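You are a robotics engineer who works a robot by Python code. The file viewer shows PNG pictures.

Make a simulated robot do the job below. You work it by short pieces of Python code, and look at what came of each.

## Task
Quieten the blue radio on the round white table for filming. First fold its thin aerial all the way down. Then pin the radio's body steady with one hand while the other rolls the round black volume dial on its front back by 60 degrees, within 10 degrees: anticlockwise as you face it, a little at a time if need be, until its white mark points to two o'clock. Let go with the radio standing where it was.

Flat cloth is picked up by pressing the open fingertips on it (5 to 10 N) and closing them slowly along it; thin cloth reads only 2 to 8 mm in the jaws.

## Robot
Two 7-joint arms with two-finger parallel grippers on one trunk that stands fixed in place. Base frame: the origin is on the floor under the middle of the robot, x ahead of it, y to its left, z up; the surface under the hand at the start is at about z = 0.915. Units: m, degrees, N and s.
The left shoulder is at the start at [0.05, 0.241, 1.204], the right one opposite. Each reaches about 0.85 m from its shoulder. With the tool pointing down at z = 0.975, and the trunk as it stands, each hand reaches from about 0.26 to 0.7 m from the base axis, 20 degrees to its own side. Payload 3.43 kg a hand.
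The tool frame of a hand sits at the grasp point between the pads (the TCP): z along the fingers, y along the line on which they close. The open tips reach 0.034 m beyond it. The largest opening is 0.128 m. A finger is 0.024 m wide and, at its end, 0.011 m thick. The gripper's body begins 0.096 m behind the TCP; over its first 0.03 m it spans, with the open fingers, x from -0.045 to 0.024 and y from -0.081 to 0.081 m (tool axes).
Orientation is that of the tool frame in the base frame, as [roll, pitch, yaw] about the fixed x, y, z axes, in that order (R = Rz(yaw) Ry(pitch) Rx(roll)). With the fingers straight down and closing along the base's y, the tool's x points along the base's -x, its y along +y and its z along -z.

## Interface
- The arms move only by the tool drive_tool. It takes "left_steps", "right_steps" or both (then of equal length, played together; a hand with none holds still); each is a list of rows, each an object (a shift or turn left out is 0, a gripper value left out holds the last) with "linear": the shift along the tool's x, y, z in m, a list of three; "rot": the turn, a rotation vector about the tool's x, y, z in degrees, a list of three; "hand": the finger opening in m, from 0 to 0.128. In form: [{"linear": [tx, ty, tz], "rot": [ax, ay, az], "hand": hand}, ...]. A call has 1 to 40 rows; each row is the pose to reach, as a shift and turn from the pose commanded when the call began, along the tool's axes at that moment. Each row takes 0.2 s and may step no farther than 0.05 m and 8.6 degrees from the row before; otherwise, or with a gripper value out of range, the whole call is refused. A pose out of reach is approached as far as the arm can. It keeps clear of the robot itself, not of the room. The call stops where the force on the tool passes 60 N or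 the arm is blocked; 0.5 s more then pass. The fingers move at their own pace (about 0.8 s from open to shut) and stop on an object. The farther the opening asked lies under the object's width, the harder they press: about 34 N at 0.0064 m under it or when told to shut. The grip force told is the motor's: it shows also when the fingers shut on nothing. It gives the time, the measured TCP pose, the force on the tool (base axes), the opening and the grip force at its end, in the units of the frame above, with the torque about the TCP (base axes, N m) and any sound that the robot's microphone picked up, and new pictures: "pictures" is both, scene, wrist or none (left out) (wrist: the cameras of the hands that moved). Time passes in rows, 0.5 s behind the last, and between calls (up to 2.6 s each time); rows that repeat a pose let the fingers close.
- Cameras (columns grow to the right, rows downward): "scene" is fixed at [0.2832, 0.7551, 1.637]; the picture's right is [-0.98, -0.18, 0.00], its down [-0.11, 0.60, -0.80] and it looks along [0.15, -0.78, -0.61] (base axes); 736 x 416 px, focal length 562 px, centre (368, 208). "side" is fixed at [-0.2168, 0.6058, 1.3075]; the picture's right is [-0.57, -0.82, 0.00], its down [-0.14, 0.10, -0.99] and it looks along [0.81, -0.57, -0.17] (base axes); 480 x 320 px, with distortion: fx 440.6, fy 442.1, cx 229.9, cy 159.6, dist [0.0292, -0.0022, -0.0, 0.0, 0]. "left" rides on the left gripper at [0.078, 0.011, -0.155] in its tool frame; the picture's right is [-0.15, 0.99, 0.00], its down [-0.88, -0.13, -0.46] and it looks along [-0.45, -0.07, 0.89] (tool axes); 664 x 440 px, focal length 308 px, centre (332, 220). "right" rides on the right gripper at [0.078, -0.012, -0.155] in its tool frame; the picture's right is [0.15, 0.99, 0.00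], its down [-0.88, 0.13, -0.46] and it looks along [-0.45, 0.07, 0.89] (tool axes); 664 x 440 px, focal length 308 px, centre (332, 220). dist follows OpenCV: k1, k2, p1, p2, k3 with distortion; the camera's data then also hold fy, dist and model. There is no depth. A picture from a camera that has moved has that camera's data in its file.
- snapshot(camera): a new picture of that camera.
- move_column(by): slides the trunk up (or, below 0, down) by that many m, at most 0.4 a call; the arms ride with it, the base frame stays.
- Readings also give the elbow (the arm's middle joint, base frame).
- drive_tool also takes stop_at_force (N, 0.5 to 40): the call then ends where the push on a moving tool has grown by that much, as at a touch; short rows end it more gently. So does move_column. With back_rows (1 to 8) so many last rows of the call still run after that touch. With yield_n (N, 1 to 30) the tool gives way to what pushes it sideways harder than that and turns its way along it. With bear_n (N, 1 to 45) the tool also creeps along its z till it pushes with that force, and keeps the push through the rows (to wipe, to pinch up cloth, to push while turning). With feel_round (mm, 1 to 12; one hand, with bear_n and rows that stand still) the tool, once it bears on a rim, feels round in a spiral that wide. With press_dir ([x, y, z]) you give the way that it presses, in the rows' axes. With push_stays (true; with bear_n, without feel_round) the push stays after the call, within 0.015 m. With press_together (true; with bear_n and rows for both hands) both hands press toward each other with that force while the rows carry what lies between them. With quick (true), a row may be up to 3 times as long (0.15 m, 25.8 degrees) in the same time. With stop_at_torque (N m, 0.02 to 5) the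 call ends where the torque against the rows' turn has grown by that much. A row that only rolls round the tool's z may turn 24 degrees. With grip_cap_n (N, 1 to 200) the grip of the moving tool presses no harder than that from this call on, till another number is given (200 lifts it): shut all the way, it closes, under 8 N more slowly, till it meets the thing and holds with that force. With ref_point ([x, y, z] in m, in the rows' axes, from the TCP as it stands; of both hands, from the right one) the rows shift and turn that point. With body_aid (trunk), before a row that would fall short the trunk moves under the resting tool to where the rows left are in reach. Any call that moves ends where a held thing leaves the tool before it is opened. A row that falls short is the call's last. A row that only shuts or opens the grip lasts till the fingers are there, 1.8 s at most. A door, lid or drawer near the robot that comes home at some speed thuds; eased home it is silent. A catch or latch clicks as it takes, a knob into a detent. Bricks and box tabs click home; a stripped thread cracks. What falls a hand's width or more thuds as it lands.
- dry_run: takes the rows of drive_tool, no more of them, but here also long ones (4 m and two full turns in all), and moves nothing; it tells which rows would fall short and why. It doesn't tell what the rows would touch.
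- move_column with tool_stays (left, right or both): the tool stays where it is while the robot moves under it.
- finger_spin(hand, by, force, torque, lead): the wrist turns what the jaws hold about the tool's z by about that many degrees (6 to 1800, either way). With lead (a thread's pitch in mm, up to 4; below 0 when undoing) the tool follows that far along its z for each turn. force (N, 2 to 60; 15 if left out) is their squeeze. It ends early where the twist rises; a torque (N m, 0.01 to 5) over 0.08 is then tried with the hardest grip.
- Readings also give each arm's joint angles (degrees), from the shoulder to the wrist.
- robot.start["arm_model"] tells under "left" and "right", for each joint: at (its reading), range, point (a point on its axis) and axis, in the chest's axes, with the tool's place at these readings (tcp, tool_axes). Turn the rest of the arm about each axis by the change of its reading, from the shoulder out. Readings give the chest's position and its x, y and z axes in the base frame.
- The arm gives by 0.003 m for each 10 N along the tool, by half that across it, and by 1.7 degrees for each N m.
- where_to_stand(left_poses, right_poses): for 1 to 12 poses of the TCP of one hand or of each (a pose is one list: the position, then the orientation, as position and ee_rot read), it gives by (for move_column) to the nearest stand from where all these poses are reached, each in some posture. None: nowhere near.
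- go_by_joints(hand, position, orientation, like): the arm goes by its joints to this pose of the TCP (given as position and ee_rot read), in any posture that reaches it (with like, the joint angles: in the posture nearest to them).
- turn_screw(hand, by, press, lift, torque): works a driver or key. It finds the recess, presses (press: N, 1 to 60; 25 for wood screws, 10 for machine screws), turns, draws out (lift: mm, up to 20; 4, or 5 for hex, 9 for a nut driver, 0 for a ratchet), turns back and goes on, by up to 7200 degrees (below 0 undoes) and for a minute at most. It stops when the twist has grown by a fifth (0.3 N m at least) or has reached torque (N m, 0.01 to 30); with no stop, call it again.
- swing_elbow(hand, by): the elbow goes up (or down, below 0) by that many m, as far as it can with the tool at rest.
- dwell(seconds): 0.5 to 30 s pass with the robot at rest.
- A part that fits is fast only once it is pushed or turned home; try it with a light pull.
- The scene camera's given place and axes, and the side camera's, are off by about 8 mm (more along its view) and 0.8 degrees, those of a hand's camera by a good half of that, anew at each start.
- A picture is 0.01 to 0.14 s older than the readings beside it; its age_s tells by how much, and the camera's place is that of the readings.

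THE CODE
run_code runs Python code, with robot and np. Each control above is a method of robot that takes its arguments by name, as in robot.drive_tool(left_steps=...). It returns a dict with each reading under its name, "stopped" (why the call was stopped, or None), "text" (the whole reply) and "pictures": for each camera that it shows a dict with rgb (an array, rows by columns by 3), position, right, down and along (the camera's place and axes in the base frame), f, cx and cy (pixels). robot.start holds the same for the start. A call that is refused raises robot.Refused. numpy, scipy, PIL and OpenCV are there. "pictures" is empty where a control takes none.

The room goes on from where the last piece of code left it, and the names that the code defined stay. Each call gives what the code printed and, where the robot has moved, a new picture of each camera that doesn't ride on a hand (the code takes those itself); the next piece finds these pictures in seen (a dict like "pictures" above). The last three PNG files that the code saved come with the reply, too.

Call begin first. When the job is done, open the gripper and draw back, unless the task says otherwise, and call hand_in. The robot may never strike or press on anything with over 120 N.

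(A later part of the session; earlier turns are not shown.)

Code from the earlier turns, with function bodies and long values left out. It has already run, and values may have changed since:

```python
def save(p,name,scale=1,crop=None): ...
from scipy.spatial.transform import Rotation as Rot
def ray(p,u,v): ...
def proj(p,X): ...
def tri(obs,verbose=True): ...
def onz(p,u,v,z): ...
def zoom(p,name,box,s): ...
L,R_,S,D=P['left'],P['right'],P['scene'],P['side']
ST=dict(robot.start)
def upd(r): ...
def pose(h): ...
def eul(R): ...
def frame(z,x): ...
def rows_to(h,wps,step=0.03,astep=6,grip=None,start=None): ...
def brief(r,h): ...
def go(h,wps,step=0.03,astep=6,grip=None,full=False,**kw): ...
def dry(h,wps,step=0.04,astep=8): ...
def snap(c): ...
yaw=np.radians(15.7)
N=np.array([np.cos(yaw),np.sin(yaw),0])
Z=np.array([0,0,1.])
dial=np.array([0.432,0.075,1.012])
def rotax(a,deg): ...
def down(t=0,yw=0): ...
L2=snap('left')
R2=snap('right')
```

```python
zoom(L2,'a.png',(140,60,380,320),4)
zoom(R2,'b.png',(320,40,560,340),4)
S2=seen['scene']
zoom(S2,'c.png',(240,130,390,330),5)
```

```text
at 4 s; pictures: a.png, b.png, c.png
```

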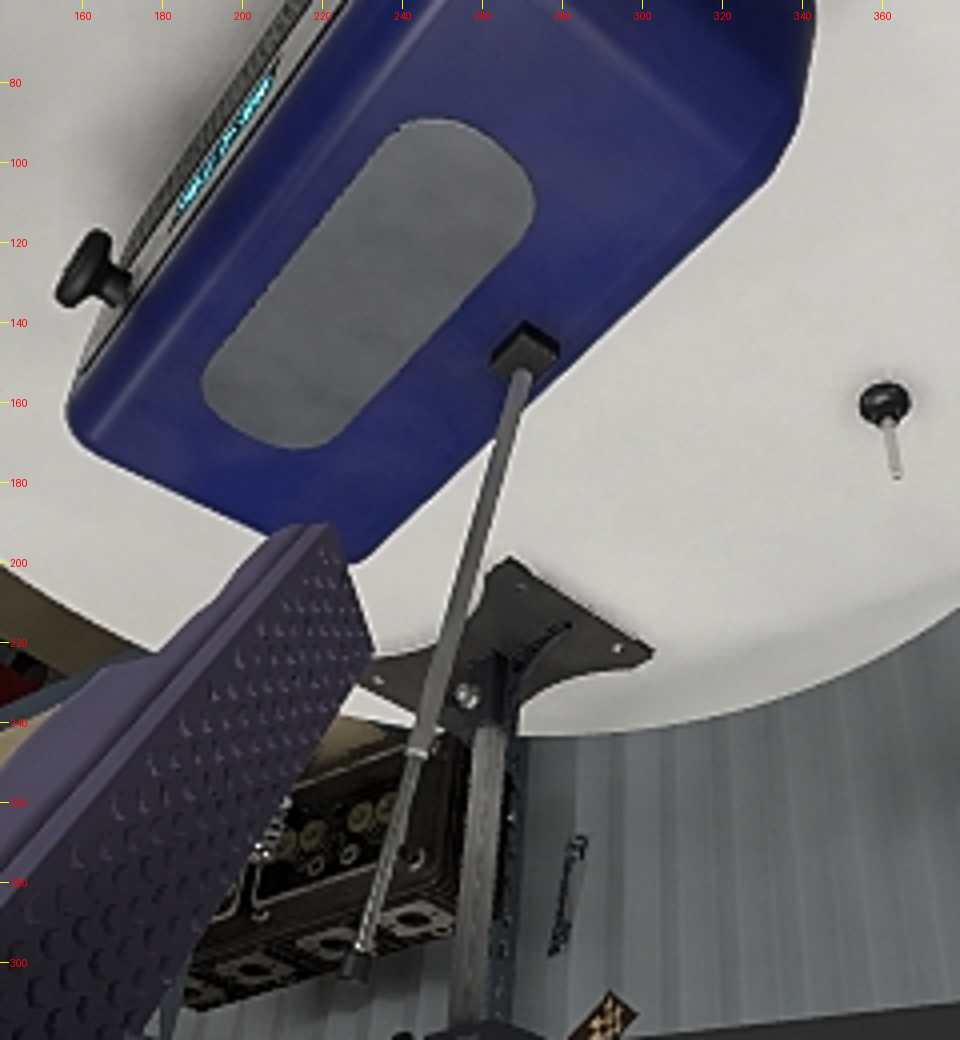

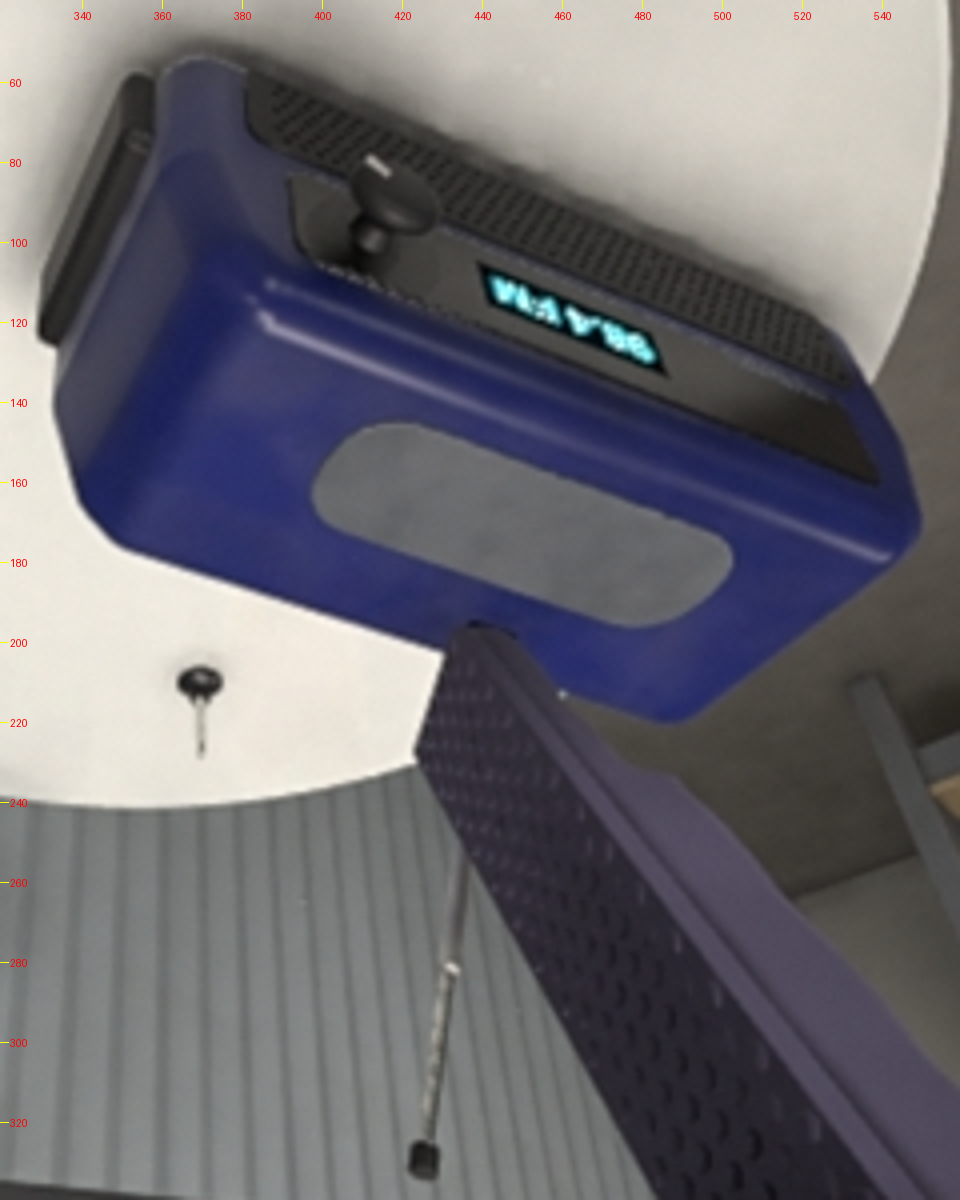

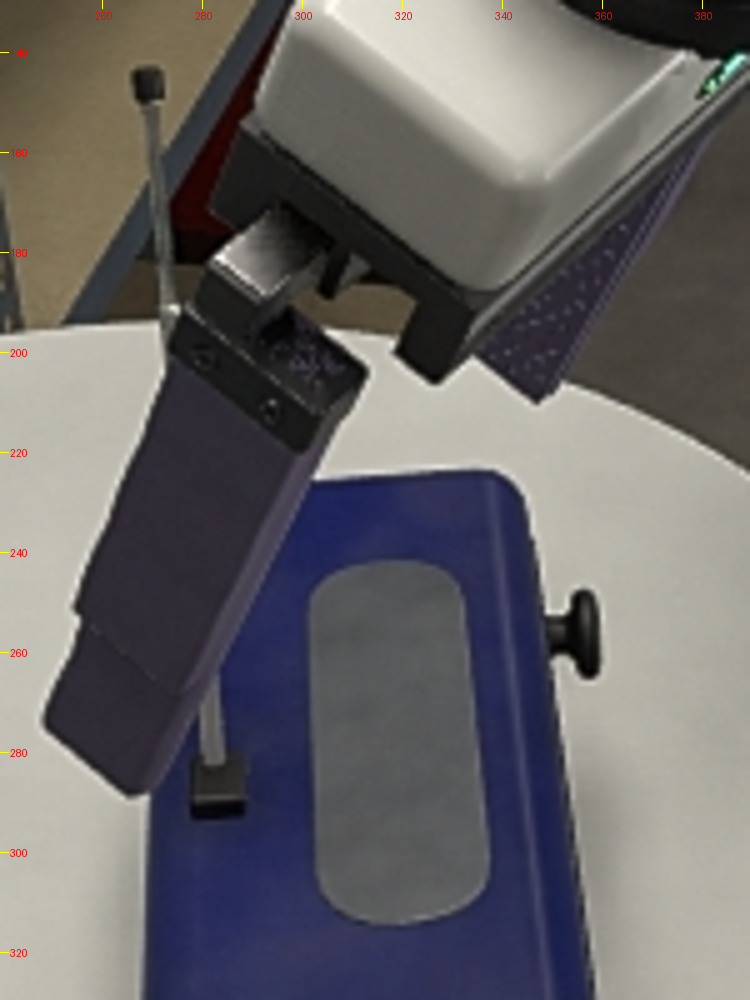

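```python
from scipy.optimize import least_squares
L['cam']=L2['cam']='left';R_['cam']=R2['cam']='right';S['cam']='scene';D['cam']='side'
OBS={
'tip':[(L2,228,301),(R2,425.3,329.3),(S,269,146.3)],
'step':[(L,213,303.5),(L2,243.7,247.7),(R2,432.4,281.3),(S,273.8,192)],
'hinge':[(L,272,219.5),(L2,270.5,148.5),(S,283,285.3),(D,181,214.5)],
'dial':[(L,169.5,167),(L2,160,126.3),(R_,397,186),(R2,418,89.5),(S,356.5,256),(D,260,238)],
'ftip':[(L,339,290.5),(L2,363.5,178.5),(R_,452.5,323.5),(R2,369.6,227.5),(S,141.5,343),(D,114,239.5)],
'foot':[(L,338.5,273),(L2,360.5,160),(R_,444,305.5),(R2,369.3,210),(S,149,364),(D,114.5,260)],
'h1':[(L,226.5,295),(L2,269.5,206),(R_,331,300),(R2,273,162.5),(S,202,257)],
'h2':[(L,244,321.5),(L2,293.7,221.5),(R_,333,328.5),(R2,262.5,188),(S,159,257.5)],
'h3':[(L2,233.7,229.5),(R_,269,304),(R2,205,133.5),(S,217,213.5)],
'bolt':[(L2,256,233.3),(R_,298.5,321.5),(R2,231,166.3),(S,195.5,221)],
'disp':[(L,221,152),(L2,195.5,95),(R_,452,187),(R2,462.5,119.5),(D,231,247.5)],
}
CAMS=['left','right','scene','side'];COR={c:np.zeros(6) for c in CAMS}
def cor(p,c=None):
    c=COR[p['cam']] if c is None else c
    M=np.column_stack([p['right'],p['down'],p['along']]);q=dict(p)
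    q['position']=p['position']+M@c[:3];M2=M@Rot.from_rotvec(c[3:]).as_matrix()
    q['right'],q['down'],q['along']=M2.T;return q
def ba():
    names=list(OBS);X0=np.concatenate([np.zeros(24)]+[tri(OBS[n],False) for n in names])
    def f(x):
        res=[]
        for i,c in enumerate(CAMS):
            s=0.55 if i<2 else 1
            res+=list(x[6*i:6*i+3]/(0.006*s))+list(x[6*i+3:6*i+6]/np.radians(0.6*s))
        for j,n in enumerate(names):
            for p,u,v in OBS[n]:
                i=CAMS.index(p['cam']);res+=list((proj(cor(p,x[6*i:6*i+6]),x[24+3*j:27+3*j])-[u,v])/0.8)
        return np.array(res)
    s=least_squares(f,X0,loss='soft_l1',f_scale=2,x_scale=0.01)
    for i,c in enumerate(CAMS): COR[c]=s.x[6*i:6*i+6];print(c,COR[c][:3],np.degrees(COR[c][3:]))
    PT={}
    for j,n in enumerate(names):
        PT[n]=s.x[24+3*j:27+3*j];print(n,PT[n],[np.round(proj(cor(p),PT[n])-[u,v],1).tolist() for p,u,v in OBS[n]])
    return PT
PT=ba()
a=PT['tip']-PT['hinge'];print(np.linalg.norm(a),np.degrees(np.arctan2(a[2],np.hypot(*a[:2]))),np.degrees(np.arctan2(a[0],-a[1])))
def snap(c):
    p=robot.snapshot(camera=c)['pictures'][c];p['cam']=c;return p
zt=PT['hinge'][2]-0.007
for nm,p,pts in [('L gray',L,[(200,193.5),(265,159)]),('L gray2',L,[(235,215.5),(282,193)]),('R2 gray',R2,[(428,146.3),(492,170.5)]),('R2 gray b',R2,[(404,172),(468,194)]),('L2 back',L2,[(231,199),(331,105)]),('L back',L,[(212,258.5),(343,200.5)]),('R back',R_,[(390,280),(545,260.5)])]:
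    q=[onz(cor(p),u,v,zt) for u,v in pts];d=q[1]-q[0];print(nm,q,np.degrees(np.arctan2(-d[0],d[1])))
```

```text
left [0.0087 0.0006 0.0044] [-0.1322  0.0344  0.0507]
right [-0.0003 -0.0004  0.0032] [ 0.0764  0.1416 -0.1684]
scene [-0.0033 -0.0024  0.0015] [-0.0918 -0.3004 -0.1266]
side [ 0.0023 -0.0022 -0.006 ] [ 0.0087 -0.4912 -0.2352]
tip [0.5305 0.1636 1.2606] [[0.1, 1.1], [0.2, -0.6], [-0.0, 0.4]]
step [0.5251 0.1798 1.202 ] [[0.6, -0.7], [-0.4, 0.2], [-0.3, 0.2], [-0.2, -0.7]]
hinge [0.5141 0.2148 1.0622] [[0.3, 0.3], [-0.3, 0.3], [0.3, 0.3], [-0.0, 0.1]]
dial [0.4368 0.0782 1.0107] [[0.0, -0.3], [0.1, -0.2], [0.6, 0.4], [-0.3, -0.4], [-0.2, -0.1], [0.4, -0.2]]
ftip [0.7282 0.2762 0.9615] [[-0.3, -1.0], [0.1, -0.5], [-0.6, 0.1], [0.3, 0.3], [-0.4, -0.4], [-0.5, -0.4]]
foot [0.7282 0.2763 0.9099] [[-0.3, -0.0], [0.0, 0.5], [-0.2, 0.4], [0.4, 0.1], [0.2, 0.1], [-0.2, 0.6]]
h1 [0.7497 0.0299 0.9106] [[-0.3, -0.1], [0.1, 0.5], [0.5, 0.7], [-0.1, -0.7], [0.1, 0.4]]
h2 [0.8289 0.0475 0.9127] [[0.0, -0.0], [0.1, 0.4], [0.9, 0.2], [-0.5, -0.7], [0.1, -0.0]]
h3 [ 0.7752 -0.1025  0.9119] [[-0.2, 0.1], [0.6, -0.9], [-0.7, 0.5], [-0.1, 0.1]]
bolt [ 0.7865 -0.0354  0.9429] [[0.1, 0.2], [-0.1, -0.6], [-0.1, 0.4], [0.0, 0.0]]
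disp [0.4267 0.1559 1.0103] [[0.3, -0.6], [-0.1, 0.1], [-0.2, 0.4], [-0.0, 0.1], [0.3, -0.1]]
0.20554079667196967 74.84419720945058 17.78297985298573
L gray [array([0.4663, 0.1294, 1.0552]), array([0.4343, 0.2237, 1.0552])] 18.76742287976142
L gray2 [array([0.5038, 0.1649, 1.0552]), array([0.4812, 0.2344, 1.0552])] 17.956476813199718
R2 gray [array([0.465 , 0.1249, 1.0552]), array([0.435 , 0.2203, 1.0552])] 17.463637134926696
R2 gray b [array([0.5141, 0.1355, 1.0552]), array([0.4817, 0.2371, 1.0552])] 17.680118421066666
L2 back [array([0.5698, 0.0965, 1.0552]), array([0.5007, 0.3144, 1.0552])] 17.580812474354165
L back [array([0.5661, 0.1119, 1.0552]), array([0.5033, 0.311 , 1.0552])] 17.492090039767568
R back [array([0.569 , 0.0913, 1.0552]), array([0.5009, 0.3057, 1.0552])] 17.617041011441962
at 4 s; pictures: none, as the robot has not moved
```

```python
yaw=np.radians(17.6)
N=np.array([np.cos(yaw),np.sin(yaw),0]);U=np.array([-np.sin(yaw),np.cos(yaw),0])
H=PT['hinge'].copy();H0=np.array([H[0],H[1],0])
def W(n,u,z): return H0+n*N+u*U+z*Z
def loc(X): d=np.array(X)-H0;return np.array([d@N,d@U,d[2]])
for k in ['tip','step','dial','disp']:print(k,loc(PT[k]))
def vline(obs):
    A=[];b=[]
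    for p,u,v in obs:
        o,d=ray(cor(p),u,v);n=np.array([-d[1],d[0]]);n/=np.linalg.norm(n);A.append(n);b.append(n@o[:2])
    return np.linalg.lstsq(np.array(A),np.array(b),rcond=None)[0]
print('shelf post',vline([(S,215,100),(R2,60,35),(D,289,200)]))
print('rod root',tri([(cor(S),108,121),(cor(D),170,118.5)]))
# table outline
pts=[onz(cor(L),u/2,v/2,0.908) for u,v in [(137,350),(200,180),(440,80),(700,170),(838,430),(765,615)]]+[onz(cor(R2),u/2,v/2,0.908) for u,v in [(320,100),(700,483),(1113,120)]]
pts=np.array(pts)[:,:2];s=least_squares(lambda x:np.linalg.norm(pts-x[:2],axis=1)-x[2],[.6,.1,.3]);print('table',s.x,s.fun)
for z in (1.05,1.055):
  print(z,'gray ends',loc(onz(cor(L),291,168,z)),loc(onz(cor(S),319,314,z)),loc(onz(cor(S),316,241.5,z)),loc(onz(cor(L2),201,167,z)))
  print('gray sides',loc(onz(cor(S),302,280,z)),loc(onz(cor(S),335,280,z)),loc(onz(cor(L),240,170.5,z)),loc(onz(cor(L),255,206,z)))
  print('highlight left',loc(onz(cor(S),315,343,z)),loc(onz(cor(L),326,160,z)),'right',loc(onz(cor(S),315,225,z)),loc(onz(cor(L2),185,183,z)))
p1=W(0,0.0,1.24)
dry('left',[([0.45,0.30,1.29],down(0,17.6)),(W(0,0.02,1.26),None),(W(0,-0.02,1.21),None),(W(0,-0.12,1.10),None)])
```

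```text
tip [ 0.0002 -0.0537  1.2606]
step [-0.     -0.0367  1.202 ]
dial [-0.1149 -0.1068  1.0107]
disp [-0.1011 -0.0297  1.0103]
shelf post [ 0.8939 -0.413 ]
[0.8203 0.0796 1.2237] res [[-0.0, 0.0], [-0.0, 0.0]]
rod root [0.8203 0.0796 1.2237]
table [0.6151 0.1164 0.3279] [-0.0028 -0.0003  0.0003  0.0007  0.0003  0.0025  0.0029 -0.0038  0.0002]
1.05 gray ends [-0.0482  0.0542  1.05  ] [-0.0479  0.0488  1.05  ] [-0.0506 -0.1052  1.05  ] [-0.0484 -0.1024  1.05  ]
gray sides [-0.0262 -0.0206  1.05  ] [-0.0746 -0.0148  1.05  ] [-0.0737 -0.0054  1.05  ] [-0.0235 -0.0151  1.05  ]
highlight left [-0.0402  0.0985  1.05  ] [-0.0381  0.0984  1.05  ] right [-0.0508 -0.1473  1.05  ] [-0.0508 -0.1483  1.05  ]
1.055 gray ends [-0.0494  0.0555  1.055 ] [-0.0479  0.0533  1.055 ] [-0.0506 -0.0994  1.055 ] [-0.0499 -0.0975  1.055 ]
gray sides [-0.0264 -0.0155  1.055 ] [-0.0744 -0.0098  1.055 ] [-0.0745 -0.0032  1.055 ] [-0.025  -0.0129  1.055 ]
highlight left [-0.0403  0.1026  1.055 ] [-0.0394  0.0992  1.055 ] right [-0.0508 -0.1411  1.055 ] [-0.0522 -0.1428  1.055 ]
left hand would fall short: row 9, 10, 11, 12, 13, 14, 15 (row 9: joint 2, 6 at its end (1 is at the shoulder); short by 0.022 m and 0.0 degrees; another posture of the arm reaches the last pose; with body_aid the robot looks for a place from which the rows are in reach)
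at 4 s; pictures: scene, side
```

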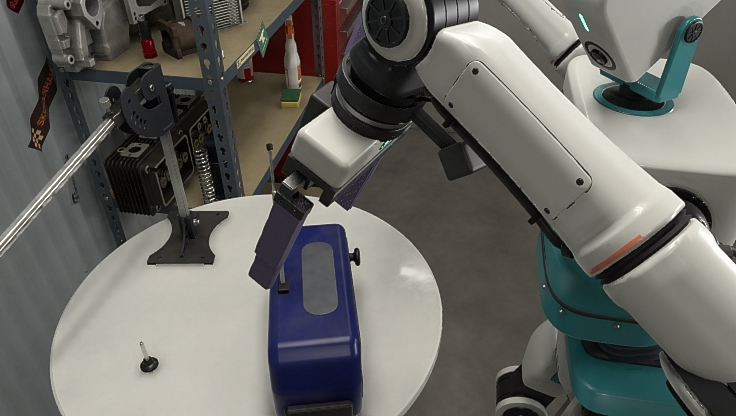

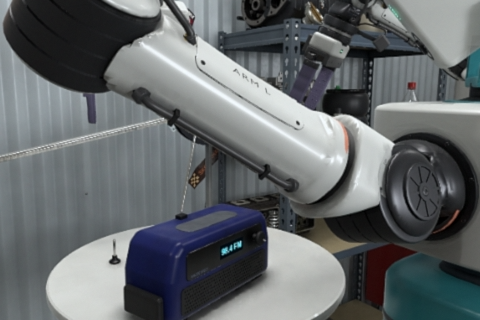

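```python
HZ=1.058
def tiltN(t,f=0): return rotax(N,-t)@down(f,17.6)
print(tiltN(20)[:,2]@U)
for t in (15,25,35):
    R=tiltN(t);z=R[:,2]
    tips=[W(0,0.03,1.21),W(0,0.0,1.19)]+[W(0,-0.125*np.cos(np.radians(a)),HZ+0.125*np.sin(np.radians(a))) for a in (70,50,30,10,0)]
    print(t);dry('left',[([0.45,0.33,1.27],R)]+[(p-0.034*z,R) for p in tips])
Rv=frame(N*np.cos(np.radians(35))-Z*np.sin(np.radians(35)),Z)
dry('right',[([0.38,-0.12,1.25],down(0,0)),([0.38,-0.12,1.25],down(0,-80)),([0.38,-0.12,1.22],down(0,-162.4)),(W(-0.2,-0.2,1.15),Rv)])
```

```text
-0.3420201433256687
15
left hand would fall short: row 14, 15, 16, 17, 18, 19 (row 14: joint 2 at its end (1 is at the shoulder); short by 0.013 m and 0.0 degrees; another posture of the arm reaches the last pose; with body_aid the robot looks for a place from which the rows are in reach)
25
every row is in reach
35
every row is in reach
right hand would fall short: row 25, 26, 27, 28, 29, 30, 31, 32, 33 (row 25: joint 6, 7 at its end (1 is at the shoulder); short by 0.002 m and 130.0 degrees; the last pose is in reach with the trunk moved by -0.05 m; with body_aid the robot looks for a place from which the rows are in reach)
at 4 s; pictures: scene, side
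```

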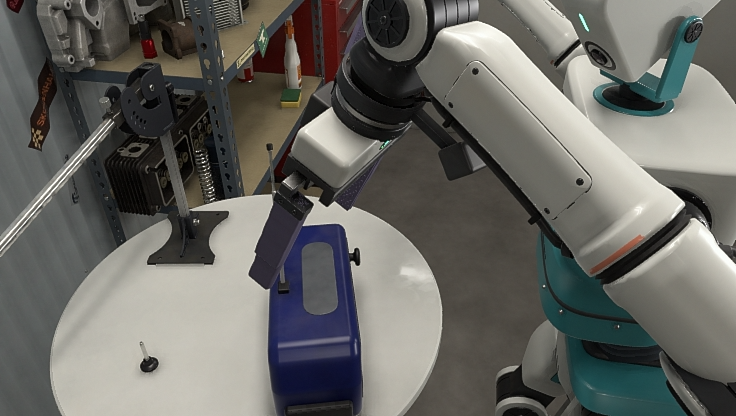

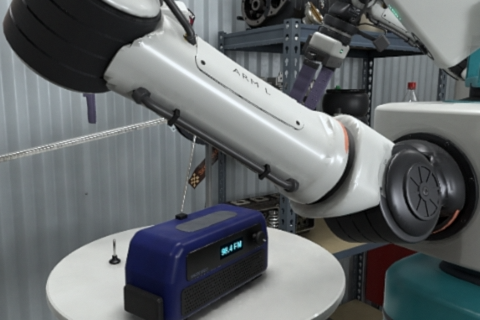

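```python
AM=robot.start['arm_model']
def fk(h,q,chest=None,links=False):
    m=AM[h];chest=np.array(ST['chest position']) if chest is None else chest
    Rr=np.eye(3);t=np.zeros(3);pts=[]
    for i in range(7):
        p=np.array(m['point'][i]);a=np.array(m['axis'][i]);pts.append(Rr@p+t+chest)
        Ri=rotax(a,q[i]-m['at'][i]);t=Rr@(p-Ri@p)+t;Rr=Rr@Ri
    P_=Rr@np.array(m['tcp'])+t+chest;Rt=Rr@np.array(m['tool_axes']).T
    return (P_,Rt,pts) if links else (P_,Rt)
for h in('left','right'):
    p,R=fk(h,ST[h+'_joint angles']);print(p,eul(R),pose(h)[0],ST[h+'_ee_rot'])
def ik(h,p,R,q0,chest=None,w=1e-4):
    rg=np.array(AM[h]['range']);q0=np.clip(q0,rg[:,0]+.1,rg[:,1]-.1)
    def f(q):
        P_,Rt=fk(h,q,chest);return np.r_[(P_-p)*5,Rot.from_matrix(R.T@Rt).as_rotvec(),w*np.radians(q-q0)]
    s=least_squares(f,q0,bounds=(rg[:,0],rg[:,1]),x_scale=50,max_nfev=60);return s.x,np.linalg.norm(s.fun[:6])
Rd=frame(N,Z);pd=PT['dial']-0.03*N
rng=np.random.default_rng(0);rg=np.array(AM['right']['range']);sol=[]
for i in range(40):
    q,e=ik('right',pd,Rd,rng.uniform(rg[:,0],rg[:,1]))
    if e<2e-3: sol.append(q)
for q in sorted(sol,key=lambda q:q[0]): print(np.round(q),fk('right',q,links=True)[2][3])
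```

```text
[0.4201 0.3304 1.2907] [-179.9729   25.2151  160.3709] [0.4217 0.3304 1.2908] [-180.0, 25.2, 160.3]
[ 0.4401 -0.0297  1.2707] [-179.6645   24.8347 -149.5826] [ 0.4408 -0.0297  1.2708] [-179.7, 24.7, -149.6]
[-33. -22. -41. 121. 135.  13.   7.] [-0.0923 -0.1111  0.9597]
[ -33.  -22.  -41.  121.  -46.  -13. -172.] [-0.0918 -0.1122  0.9588]
[-30. -19. -42. 121. 127.  16.  18.] [-0.0837 -0.1255  0.9479]
[  -0.    5.  -62.  121.  -64.  -51. -125.] [ 0.0559 -0.248   0.8933]
[  7.   8. -67. 121. 118.  58.  59.] [ 0.0936 -0.2658  0.8973]
[  7.   8. -68. 121. 118.  59.  60.] [ 0.0969 -0.2671  0.8979]
[   9.    9.  -69.  121.  -62.  -60. -120.] [ 0.1026 -0.2695  0.8991]
[  14.   11.  -73.  121.  -60.  -65. -117.] [ 0.1301 -0.2791  0.9063]
[ 31.  13. -87. 121. 126.  79.  73.] [ 0.2062 -0.2937  0.941 ]
[  35.   14.  -91.  121.  -52.  -83. -104.] [ 0.2267 -0.2944  0.9545]
[ 39.  13. -94. 121. 130.  86.  78.] [ 0.2417 -0.2936  0.9657]
[ 43.  13. -96. 121. -48. -89. -99.] [ 0.2546 -0.2923  0.9764]
[ 43.  13. -96. 121. 132.  89.  81.] [ 0.2555 -0.292   0.9772]
at 4 s; pictures: none, as the robot has not moved
```

```python
qd=np.array([14,11,-73,121,-60,-65,-117.])
pA=np.array([0.42,-0.2,1.25]);RA=down(20,0)
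qA,e=ik('right',pA,RA,np.array(ST['right_joint angles']),w=1e-2);print(np.round(qA),e)
pB=np.array([0.46,-0.17,1.15]);RB=Rd
qB,e=ik('right',pB,RB,qd,w=1e-2);print(np.round(qB),e)
for s in np.linspace(0,1,11):
    p,R,l=fk('right',qA+(qB-qA)*s,links=True);print(round(s,1),p,R[:,2],R[:,0],'elb',l[3],'wr',l[5])
```

```text
[ 129.   46.  -85.  106.  -72.  104. -117.] 6.747205978251322e-05
[ 37.  69. -53. 144. -21. -47. -94.] 0.14496280856576446
0.0 [ 0.42 -0.2   1.25] [ 0.342  -0.     -0.9397] [-0.9397 -0.     -0.342 ] elb [ 0.2267 -0.4505  1.3493] wr [ 0.3393 -0.2     1.4718]
0.1 [ 0.4149 -0.137   1.2104] [ 0.2493  0.2944 -0.9226] [-0.9656  0.0028 -0.26  ] elb [ 0.2395 -0.4598  1.3155] wr [ 0.356  -0.2064  1.4281]
0.2 [ 0.3992 -0.0806  1.192 ] [ 0.1407  0.5612 -0.8156] [-0.9884  0.032  -0.1485] elb [ 0.2459 -0.4687  1.2813] wr [ 0.366  -0.2131  1.3845]
0.3 [ 0.3834 -0.0368  1.1935] [ 0.0585  0.7752 -0.629 ] [-0.9973  0.0734 -0.0023] elb [ 0.2461 -0.4773  1.2479] wr [ 0.3696 -0.2198  1.342 ]
0.4 [ 0.3758 -0.0094  1.2087] [ 0.0362  0.9191 -0.3923] [-0.9781  0.1132  0.1749] elb [ 0.2405 -0.4855  1.2165] wr [ 0.3673 -0.2263  1.3013]
0.5 [ 0.3811 -0.0002  1.2285] [ 0.0914  0.9849 -0.1468] [-0.9181  0.1404  0.3705] elb [ 0.2299 -0.4933  1.1879] wr [ 0.3595 -0.2326  1.2631]
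0.6 [ 0.3994 -0.0089  1.2432] [0.2219 0.973  0.0636] [-0.8111  0.148   0.5659] elb [ 0.2149 -0.5007  1.1632] wr [ 0.347  -0.2385  1.2282]
0.7 [ 0.4264 -0.0336  1.2446] [0.4073 0.8907 0.202 ] [-0.6586  0.1332  0.7406] elb [ 0.1966 -0.5077  1.1429] wr [ 0.3303 -0.2438  1.1969]
0.8 [ 0.455  -0.0714  1.2279] [0.6137 0.7502 0.2461] [-0.4706  0.0973  0.877 ] elb [ 0.176  -0.5142  1.1274] wr [ 0.3102 -0.2484  1.1699]
0.9 [ 0.4765 -0.1186  1.1924] [0.8014 0.5666 0.1918] [-0.2623  0.0448  0.9639] elb [ 0.1543 -0.5202  1.117 ] wr [ 0.2874 -0.2523  1.1472]
1.0 [ 0.483  -0.1715  1.1419] [0.9332 0.3551 0.0542] [-0.0513 -0.0178  0.9985] elb [ 0.1325 -0.5258  1.1115] wr [ 0.2627 -0.2553  1.1292]
at 4 s; pictures: none, as the robot has not moved
```

```python
go('right',[([0.45,-0.17,1.22],down(25,45))])
RP=tiltN(27);zP=RP[:,2]
go('left',[([0.46,0.34,1.26],RP),(W(0,0.03,1.20)-0.034*zP,RP)],grip=0.0,grip_cap_n=15)
L3=snap('left');R3=snap('right')
save(L3,'l.png',2);save(R3,'r.png',2)
```

```text
stop: None | pos [0.4489, -0.1703, 1.2206] rot [-180.0, 25.4, -135.2] F [-0.4, 0.5, -0.5] T [0.0, -0.01, -0.03] w 0.1281 gf 0.0 
  q [116.5, 51.2, -79.0, 105.8, -70.7, 90.3, -164.2] elbow [0.2377, -0.4688, 1.2995]
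stop: None | pos [0.4986, 0.2576, 1.2292] rot [-153.3, 0.1, -162.5] F [-1.0, 0.0, -0.7] T [-0.02, 0.0, -0.01] w 0.0759 gf 0.1 
  q [-35.6, 133.1, 49.8, 79.8, -37.2, 82.4, -139.0] elbow [0.1884, 0.4564, 1.3805]
at 9 s; pictures: scene, side, l.png, r.png
```

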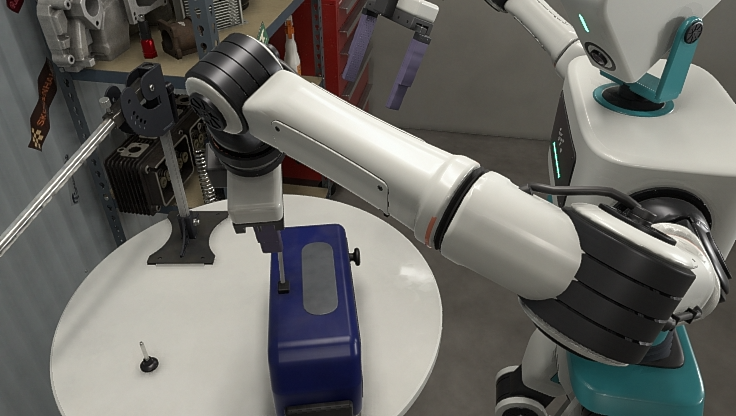

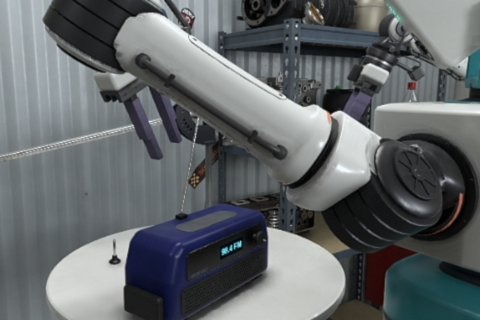

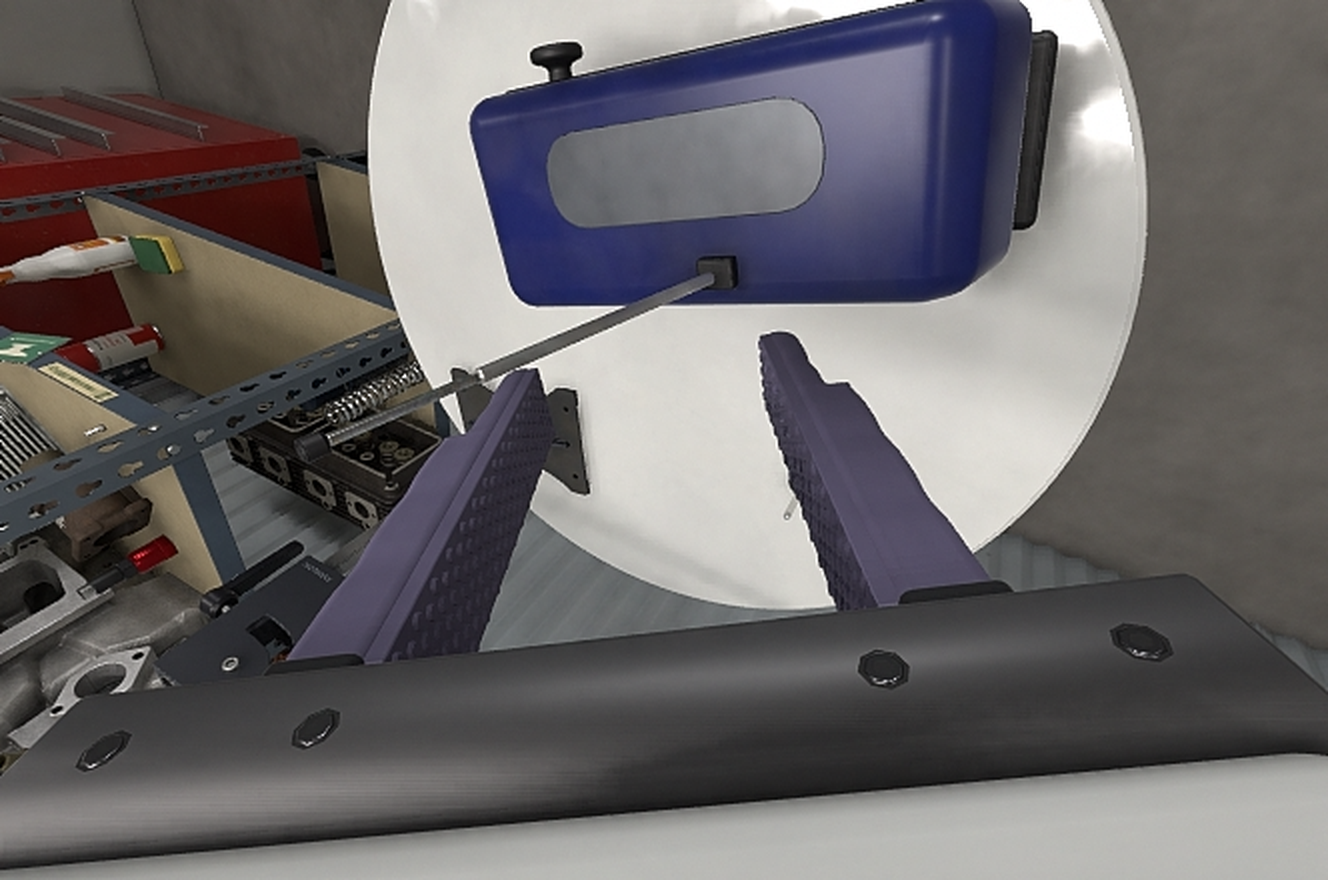

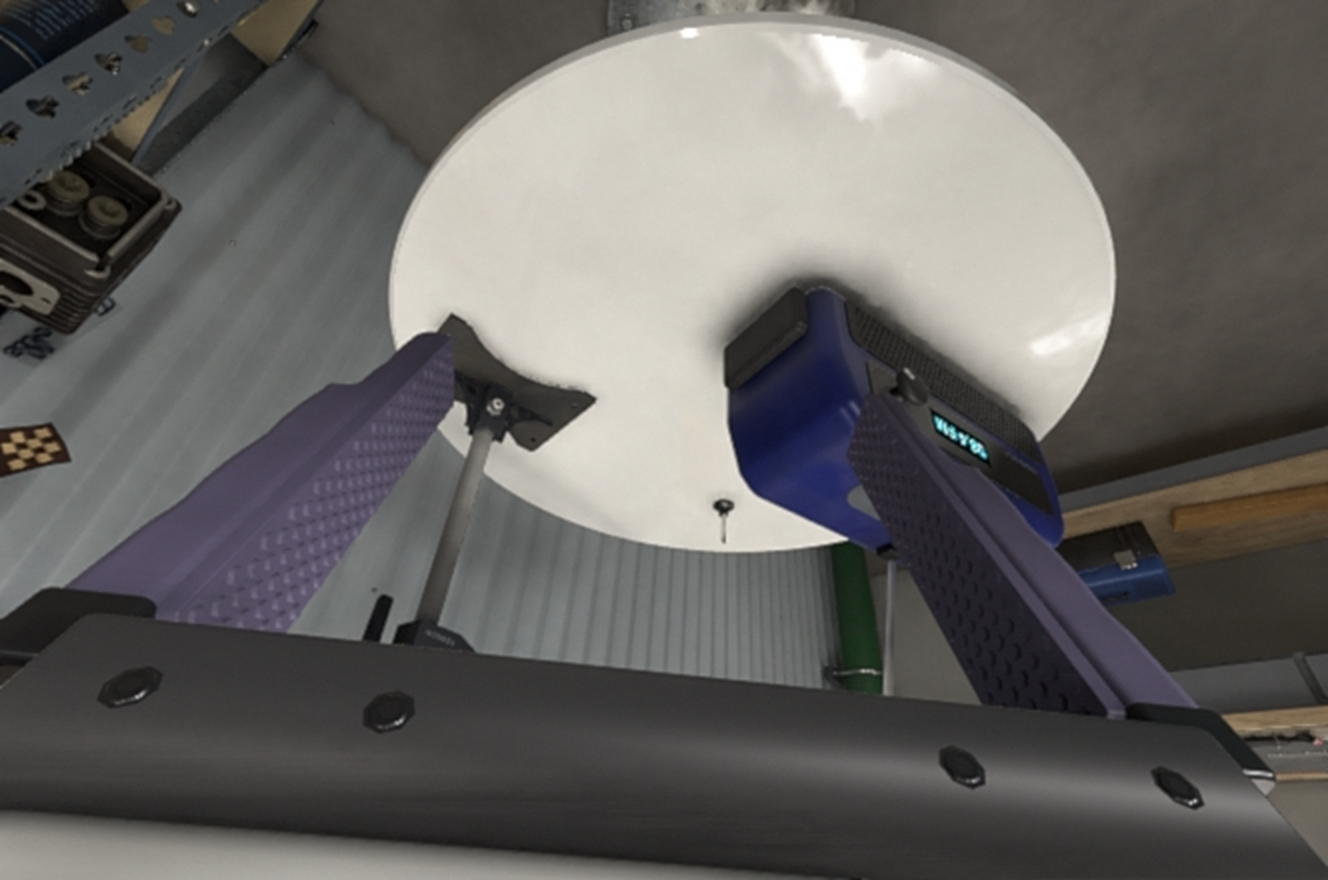

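```python
r=upd(robot.drive_tool(left_steps=[{'hand':0.0}]*5,grip_cap_n=200));brief(r,'left')
L3=snap('left')
for k in ['tip','step','hinge','dial']: print(k,proj(cor(L3),PT[k]),proj(cor(R3),PT[k]))
zoom(L3,'a.png',(130,10,430,250),4)
zoom(R3,'b.png',(340,120,560,360),4)
```

```text
stop: None | pos [0.4992, 0.2575, 1.2285] rot [-153.3, -0.2, -162.3] F [0.0, 0.6, 0.3] T [0.0, -0.01, 0.01] w 0.0002 gf 0.1 
  q [-36.8, 132.3, 51.9, 79.9, -38.5, 83.1, -138.1] elbow [0.1911, 0.4582, 1.3731]
tip [156.5229 228.6843] [438.705  402.8291]
step [239.7937 192.4211] [440.9388 356.5282]
hinge [356.8855 140.4655] [443.0271 275.4254]
dial [277.9954  32.294 ] [452.5558 191.3323]
at 12 s; pictures: scene, side, a.png, b.png
```

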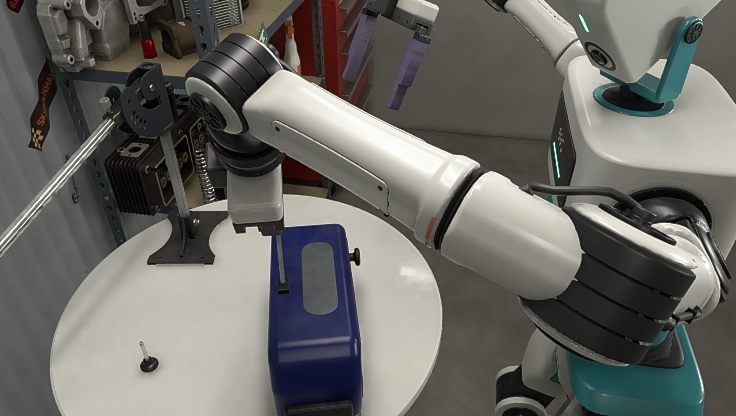

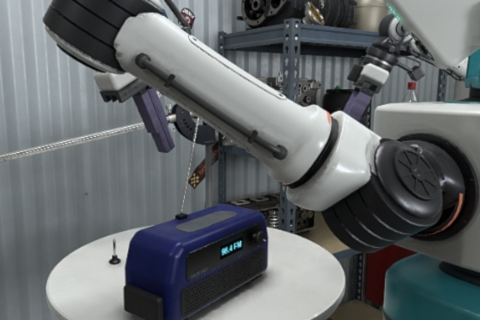

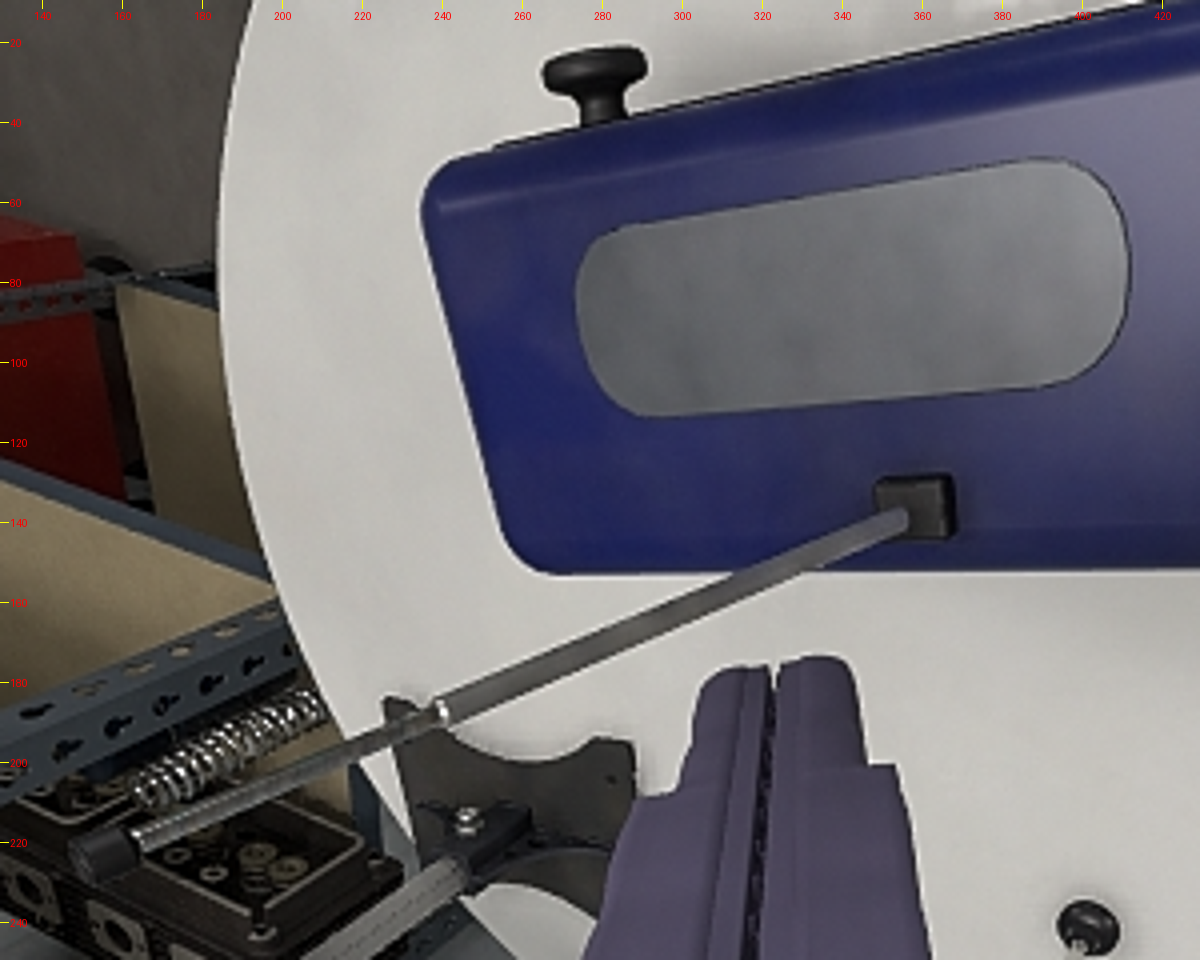

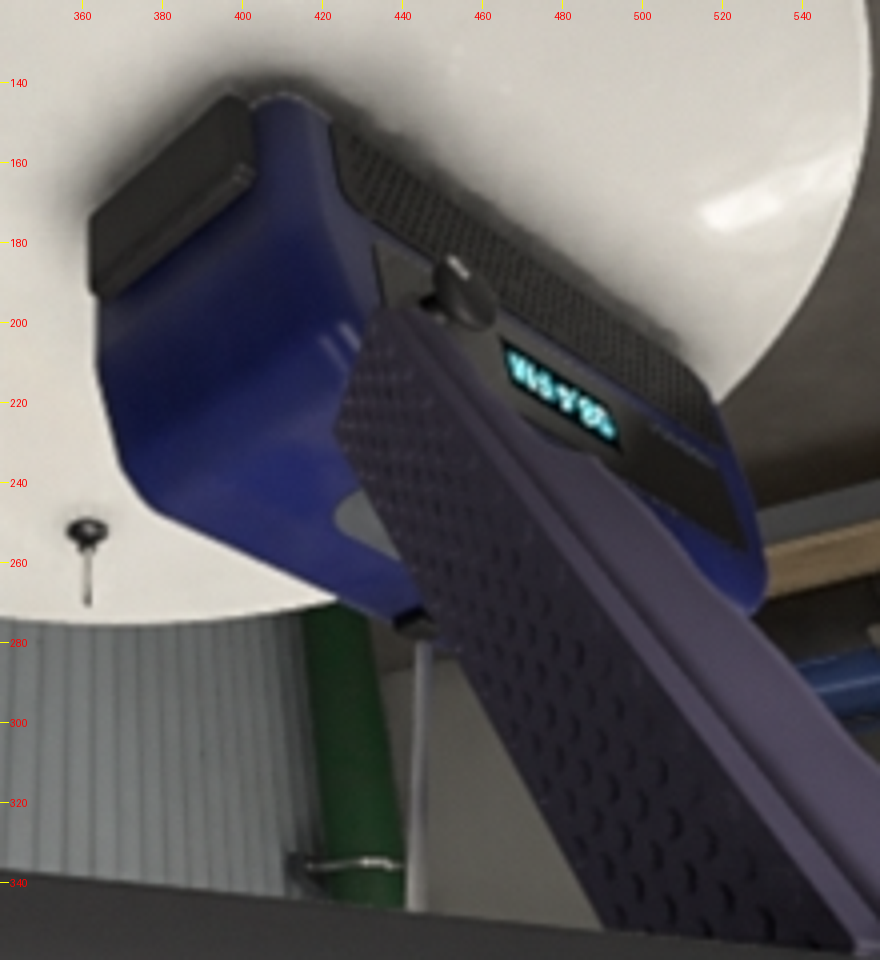

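```python
OBS['tip']+=[(L3,154.8,223)];OBS['step']+=[(L3,239.5,187.3)];OBS['hinge']+=[(L3,357.3,136.7),(R3,444.5,277.5)]
OBS['dial']+=[(L3,278,27.3),(R3,454.5,193)];OBS['foot']+=[(L3,401.3,241),(R3,361.3,252.3)];OBS['ftip']+=[(R3,361.3,270)]
OBS['h1']+=[(L3,282.3,204),(R3,287.5,203.5)];OBS['h2']+=[(R3,266,220)];OBS['bolt']+=[(L3,246.5,214.5),(R3,248,202.5)];OBS['disp']+=[(R3,479.5,218)]
def tp(h,v):
    p=np.array(robot.start[h+'_position']);R=Rot.from_euler('xyz',robot.start[h+'_ee_rot'],degrees=True).as_matrix();return p+R@np.array(v)
FIX=[(L,tp('left',[.012,-.064,.034]),222,190.5),(L,tp('left',[-.012,-.064,.034]),233,222),(L,tp('left',[.012,.064,.034]),429.3,159.5),(L,tp('left',[-.012,.064,.034]),429.3,196),
(R_,tp('right',[.012,-.064,.034]),226.3,167),(R_,tp('right',[-.012,-.064,.034]),226.3,202),(R_,tp('right',[.012,.064,.034]),433.5,195.5),(R_,tp('right',[-.012,.064,.034]),423,227)]
for p,X,u,v in FIX: print(proj(p,X)-[u,v],proj(cor(p),X)-[u,v])
def ba():
    names=list(OBS);X0=np.concatenate([np.zeros(24)]+[tri(OBS[n],False) for n in names])
    def f(x):
        res=[]
        for i,c in enumerate(CAMS):
            s=0.55 if i<2 else 1
            res+=list(x[6*i:6*i+3]/(0.006*s))+list(x[6*i+3:6*i+6]/np.radians(0.6*s))
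        for j,n in enumerate(names):
            for p,u,v in OBS[n]:
                i=CAMS.index(p['cam']);res+=list((proj(cor(p,x[6*i:6*i+6]),x[24+3*j:27+3*j])-[u,v])/0.8)
        for p,X,u,v in FIX:
            i=CAMS.index(p['cam']);res+=list((proj(cor(p,x[6*i:6*i+6]),X)-[u,v])/1.2)
        return np.array(res)
    s=least_squares(f,X0,loss='soft_l1',f_scale=2,x_scale=0.01)
    for i,c in enumerate(CAMS): COR[c]=s.x[6*i:6*i+6];print(c,COR[c][:3],np.degrees(COR[c][3:]))
    PT={}
    for j,n in enumerate(names):
        PT[n]=s.x[24+3*j:27+3*j];print(n,PT[n],[np.round(proj(cor(p),PT[n])-[u,v],1).tolist() for p,u,v in OBS[n]])
    return PT
PT=ba()
for p,X,u,v in FIX: print(proj(cor(p),X)-[u,v])
for k in ['tip','step','hinge','dial','disp']:print(k,loc(PT[k]))
```

```text
[11.8187 -2.7129] [-4.1343 -4.9665]
[10.7879 -2.2555] [-4.0826 -3.7537]
[0.2455 0.9113] [-11.8636  -2.2205]
[ 0.2706 -0.8731] [-11.1865  -3.1097]
[11.2671 -5.237 ] [ 9.5311 -5.4428]
[10.9587 -5.8437] [ 9.1585 -5.4862]
[-2.097  -6.2346] [-0.8753 -5.3588]
[-1.6059 -6.1091] [-0.6988 -4.8299]
left [ 0.0051 -0.0032  0.0106] [-0.629  -0.3278  0.1994]
right [ 0.003  -0.0059  0.0098] [-0.406  -0.0348 -0.0155]
scene [-0.0051 -0.0003  0.0172] [ 0.1678 -0.0103  0.3045]
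side [-0.0011 -0.0006  0.0021] [ 0.2692 -0.0015 -0.0634]
tip [0.5265 0.159  1.2585] [[-1.8, 1.5], [0.0, -0.2], [0.2, 0.6], [0.7, 0.4]]
step [0.5216 0.1758 1.201 ] [[-0.4, -0.6], [-1.4, 0.4], [-0.0, 0.2], [-0.2, -0.3], [1.0, 0.7]]
hinge [0.5111 0.2108 1.066 ] [[0.1, 0.4], [-0.7, 1.0], [0.2, -0.0], [0.1, 0.2], [1.0, 0.1], [0.2, -0.4]]
dial [0.4353 0.0771 1.0148] [[-0.2, -0.4], [-0.3, 0.4], [0.3, 0.9], [0.2, -1.3], [-0.8, -0.2], [-0.2, -0.2], [0.6, -0.0], [-0.0, 0.1]]
ftip [0.7207 0.2697 0.9683] [[-0.1, -1.3], [0.1, -0.5], [-0.6, 0.4], [0.4, -0.0], [-0.3, -0.3], [-0.1, -0.3], [-0.4, 0.5]]
foot [0.7208 0.2695 0.9183] [[-0.1, -0.3], [-0.0, 0.6], [-0.2, 0.6], [0.4, -0.3], [0.3, -0.0], [0.3, 0.2], [0.7, 0.3], [-0.3, -0.0]]
h1 [0.7385 0.03   0.9225] [[-0.3, -0.6], [-0.1, 0.7], [1.0, 1.2], [0.1, -0.2], [0.2, -0.0], [0.3, -0.0], [-0.4, -0.7]]
h2 [0.8172 0.0458 0.923 ] [[0.1, -0.5], [0.1, 0.5], [0.8, 0.4], [-1.0, -0.7], [-0.0, -0.1], [0.4, 0.1]]
h3 [ 0.7623 -0.0988  0.9235] [[-0.3, -0.0], [0.9, -0.8], [-1.0, 0.6], [0.0, 0.2]]
bolt [ 0.7736 -0.0342  0.9528] [[-0.2, -0.1], [0.1, -0.6], [-0.3, 0.4], [0.4, 0.2], [0.5, -0.1], [-0.6, 0.6]]
disp [0.426  0.1534 1.0137] [[0.4, -0.7], [-0.3, 0.5], [-0.3, 1.0], [0.7, -0.6], [-0.1, 0.1], [-0.6, 0.3]]
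[ 0.0155 -2.3004]
[ 0.4334 -0.4303]
[-0.7273 -1.0817]
[-0.5357 -0.9121]
[ 1.512  -0.8688]
[ 1.8044 -0.0822]
[-1.5186 -0.6931]
[-1.6054  0.5454]
tip [-0.005  -0.057   1.2585]
step [-0.0046 -0.0395  1.201 ]
hinge [-0.0041 -0.0029  1.066 ]
dial [-0.1167 -0.1074  1.0148]
disp [-0.1026 -0.0319  1.0137]
at 12 s; pictures: none, as the robot has not moved
```

```python
FX=[(L,'left',1,-1,222,190.5),(L,'left',-1,-1,233,222),(L,'left',1,1,429.3,159.5),(L,'left',-1,1,429.3,196),
(R_,'right',1,-1,226.3,167),(R_,'right',-1,-1,226.3,202),(R_,'right',1,1,433.5,195.5),(R_,'right',-1,1,423,227)]
def ba():
    names=list(OBS);X0=np.concatenate([np.zeros(24)]+[tri(OBS[n],False) for n in names]+[[.012,.064,.034]])
    def f(x):
        res=[]
        for i,c in enumerate(CAMS):
            s=0.55 if i<2 else 1
            res+=list(x[6*i:6*i+3]/(0.006*s))+list(x[6*i+3:6*i+6]/np.radians(0.6*s))
        for j,n in enumerate(names):
            for p,u,v in OBS[n]:
                i=CAMS.index(p['cam']);res+=list((proj(cor(p,x[6*i:6*i+6]),x[24+3*j:27+3*j])-[u,v])/0.8)
        for p,h,sx,sy,u,v in FX:
            i=CAMS.index(p['cam']);res+=list((proj(cor(p,x[6*i:6*i+6]),tp(h,[sx*x[-3],sy*x[-2],x[-1]]))-[u,v])/1.0)
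        res+=list((x[-3:]-[.012,.064,.034])/0.005)
        return np.array(res)
    s=least_squares(f,X0,x_scale=0.01)
    for i,c in enumerate(CAMS): COR[c]=s.x[6*i:6*i+6];print(c,COR[c][:3],np.degrees(COR[c][3:]))
    PT={};print('finger',s.x[-3:],'cost',s.cost)
    for j,n in enumerate(names):
        PT[n]=s.x[24+3*j:27+3*j];print(n,PT[n],loc(PT[n]),np.abs([proj(cor(p),PT[n])-[u,v] for p,u,v in OBS[n]]).max().round(1))
    return PT
PT=ba()
```

```text
left [0.0042 0.0004 0.0071] [-0.3685 -0.0994  0.2248]
right [ 0.0031 -0.0014  0.0065] [-0.0694 -0.1007 -0.004 ]
scene [-0.005  -0.0038  0.0104] [ 0.052  -0.0191  0.1301]
side [ 0.0003 -0.0029 -0.0001] [ 0.2451 -0.1713 -0.2961]
finger [0.0114 0.0634 0.0259] cost 39.00405261449956
tip [0.5272 0.1599 1.2617] [-0.004  -0.0563  1.2617] 1.7
step [0.5223 0.1764 1.204 ] [-0.0038 -0.0391  1.204 ] 1.2
hinge [0.5115 0.2116 1.0676] [-0.0034 -0.0022  1.0676] 1.1
dial [0.4351 0.0776 1.0167] [-0.1168 -0.1069  1.0167] 1.0
ftip [0.7228 0.2709 0.968 ] [ 0.2159 -0.0097  0.968 ] 1.6
foot [0.7227 0.271  0.9175] [ 0.2158 -0.0096  0.9175] 0.6
h1 [0.7406 0.0299 0.9215] [ 0.16   -0.2447  0.9215] 1.1
h2 [0.82   0.0458 0.9218] [ 0.2405 -0.2536  0.9218] 0.9
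h3 [ 0.7654 -0.1004  0.9217] [ 0.1443 -0.3765  0.9217] 0.9
bolt [ 0.7761 -0.0346  0.952 ] [ 0.1743 -0.317   0.952 ] 0.7
disp [0.4257 0.1538 1.0158] [-0.1027 -0.0315  1.0158] 1.3
at 12 s; pictures: none, as the robot has not moved
```

```python
H0=np.array([*PT['hinge'][:2],0]);HZ=1.064;HU=0.001
def arc(a,r=0.125):
    A=np.radians(a);m=np.sin(A)*U+np.cos(A)*Z
    return W(0,HU,HZ)+r*(-np.cos(A)*U+np.sin(A)*Z)+m*(0.003+0.011*abs(np.sin(A-np.radians(27))))-0.034*zP
go('left',[(arc(80),RP)])
r=go('left',[(arc(a),RP) for a in range(77,49,-3)],stop_at_force=5,full=True)
L4=snap('left');save(L4,'l.png',2)
```

```text
stop: None | pos [0.5106, 0.2182, 1.2205] rot [-153.0, -0.3, -162.5] F [0.0, 0.5, 0.3] T [-0.02, 0.0, 0.0] w 0.0002 gf 0.0 
  q [-39.0, 136.6, 52.7, 80.6, -37.0, 78.6, -135.5] elbow [0.2086, 0.4411, 1.3805]
clock: 16.4
left_position: [0.5281, 0.1563, 1.1942]
left_ee_rot: [-152.8, 0.3, -162.4]
left_wrist_force: [0.3, 0.2, 0.2]
left_torque: [0.02, -0.01, 0.01]
left_gripper_width: 0.0002
left_finger_force: 0.1
left_joint angles: [-43.2, 143.9, 53.5, 81.4, -36.3, 70.4, -131.7]
left_elbow: [0.2369, 0.4087, 1.3842]
right_position: [0.4491, -0.1702, 1.2207]
right_ee_rot: [-180.0, 25.3, -135.4]
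right_wrist_force: [-1.1, 0.0, 0.3]
right_torque: [-0.02, 0.0, -0.03]
right_gripper_width: 0.1281
right_finger_force: 0.1
right_joint angles: [116.6, 51.1, -79.0, 105.8, -70.8, 90.4, -163.9]
right_elbow: [0.2356, -0.4694, 1.3001]
left joints allow a turn about the tool's z of: [50.0, -300.0]
trunk travel left (down, up): [-0.375, 0.026]
chest position: [-0.0019, 0.0009, 1.2038]
chest axes: [[1.0, 0.0, -0.0001], [0.0, 1.0, 0.0], [0.0001, 0.0, 1.0]]
at 16 s; pictures: scene, side, l.png
```

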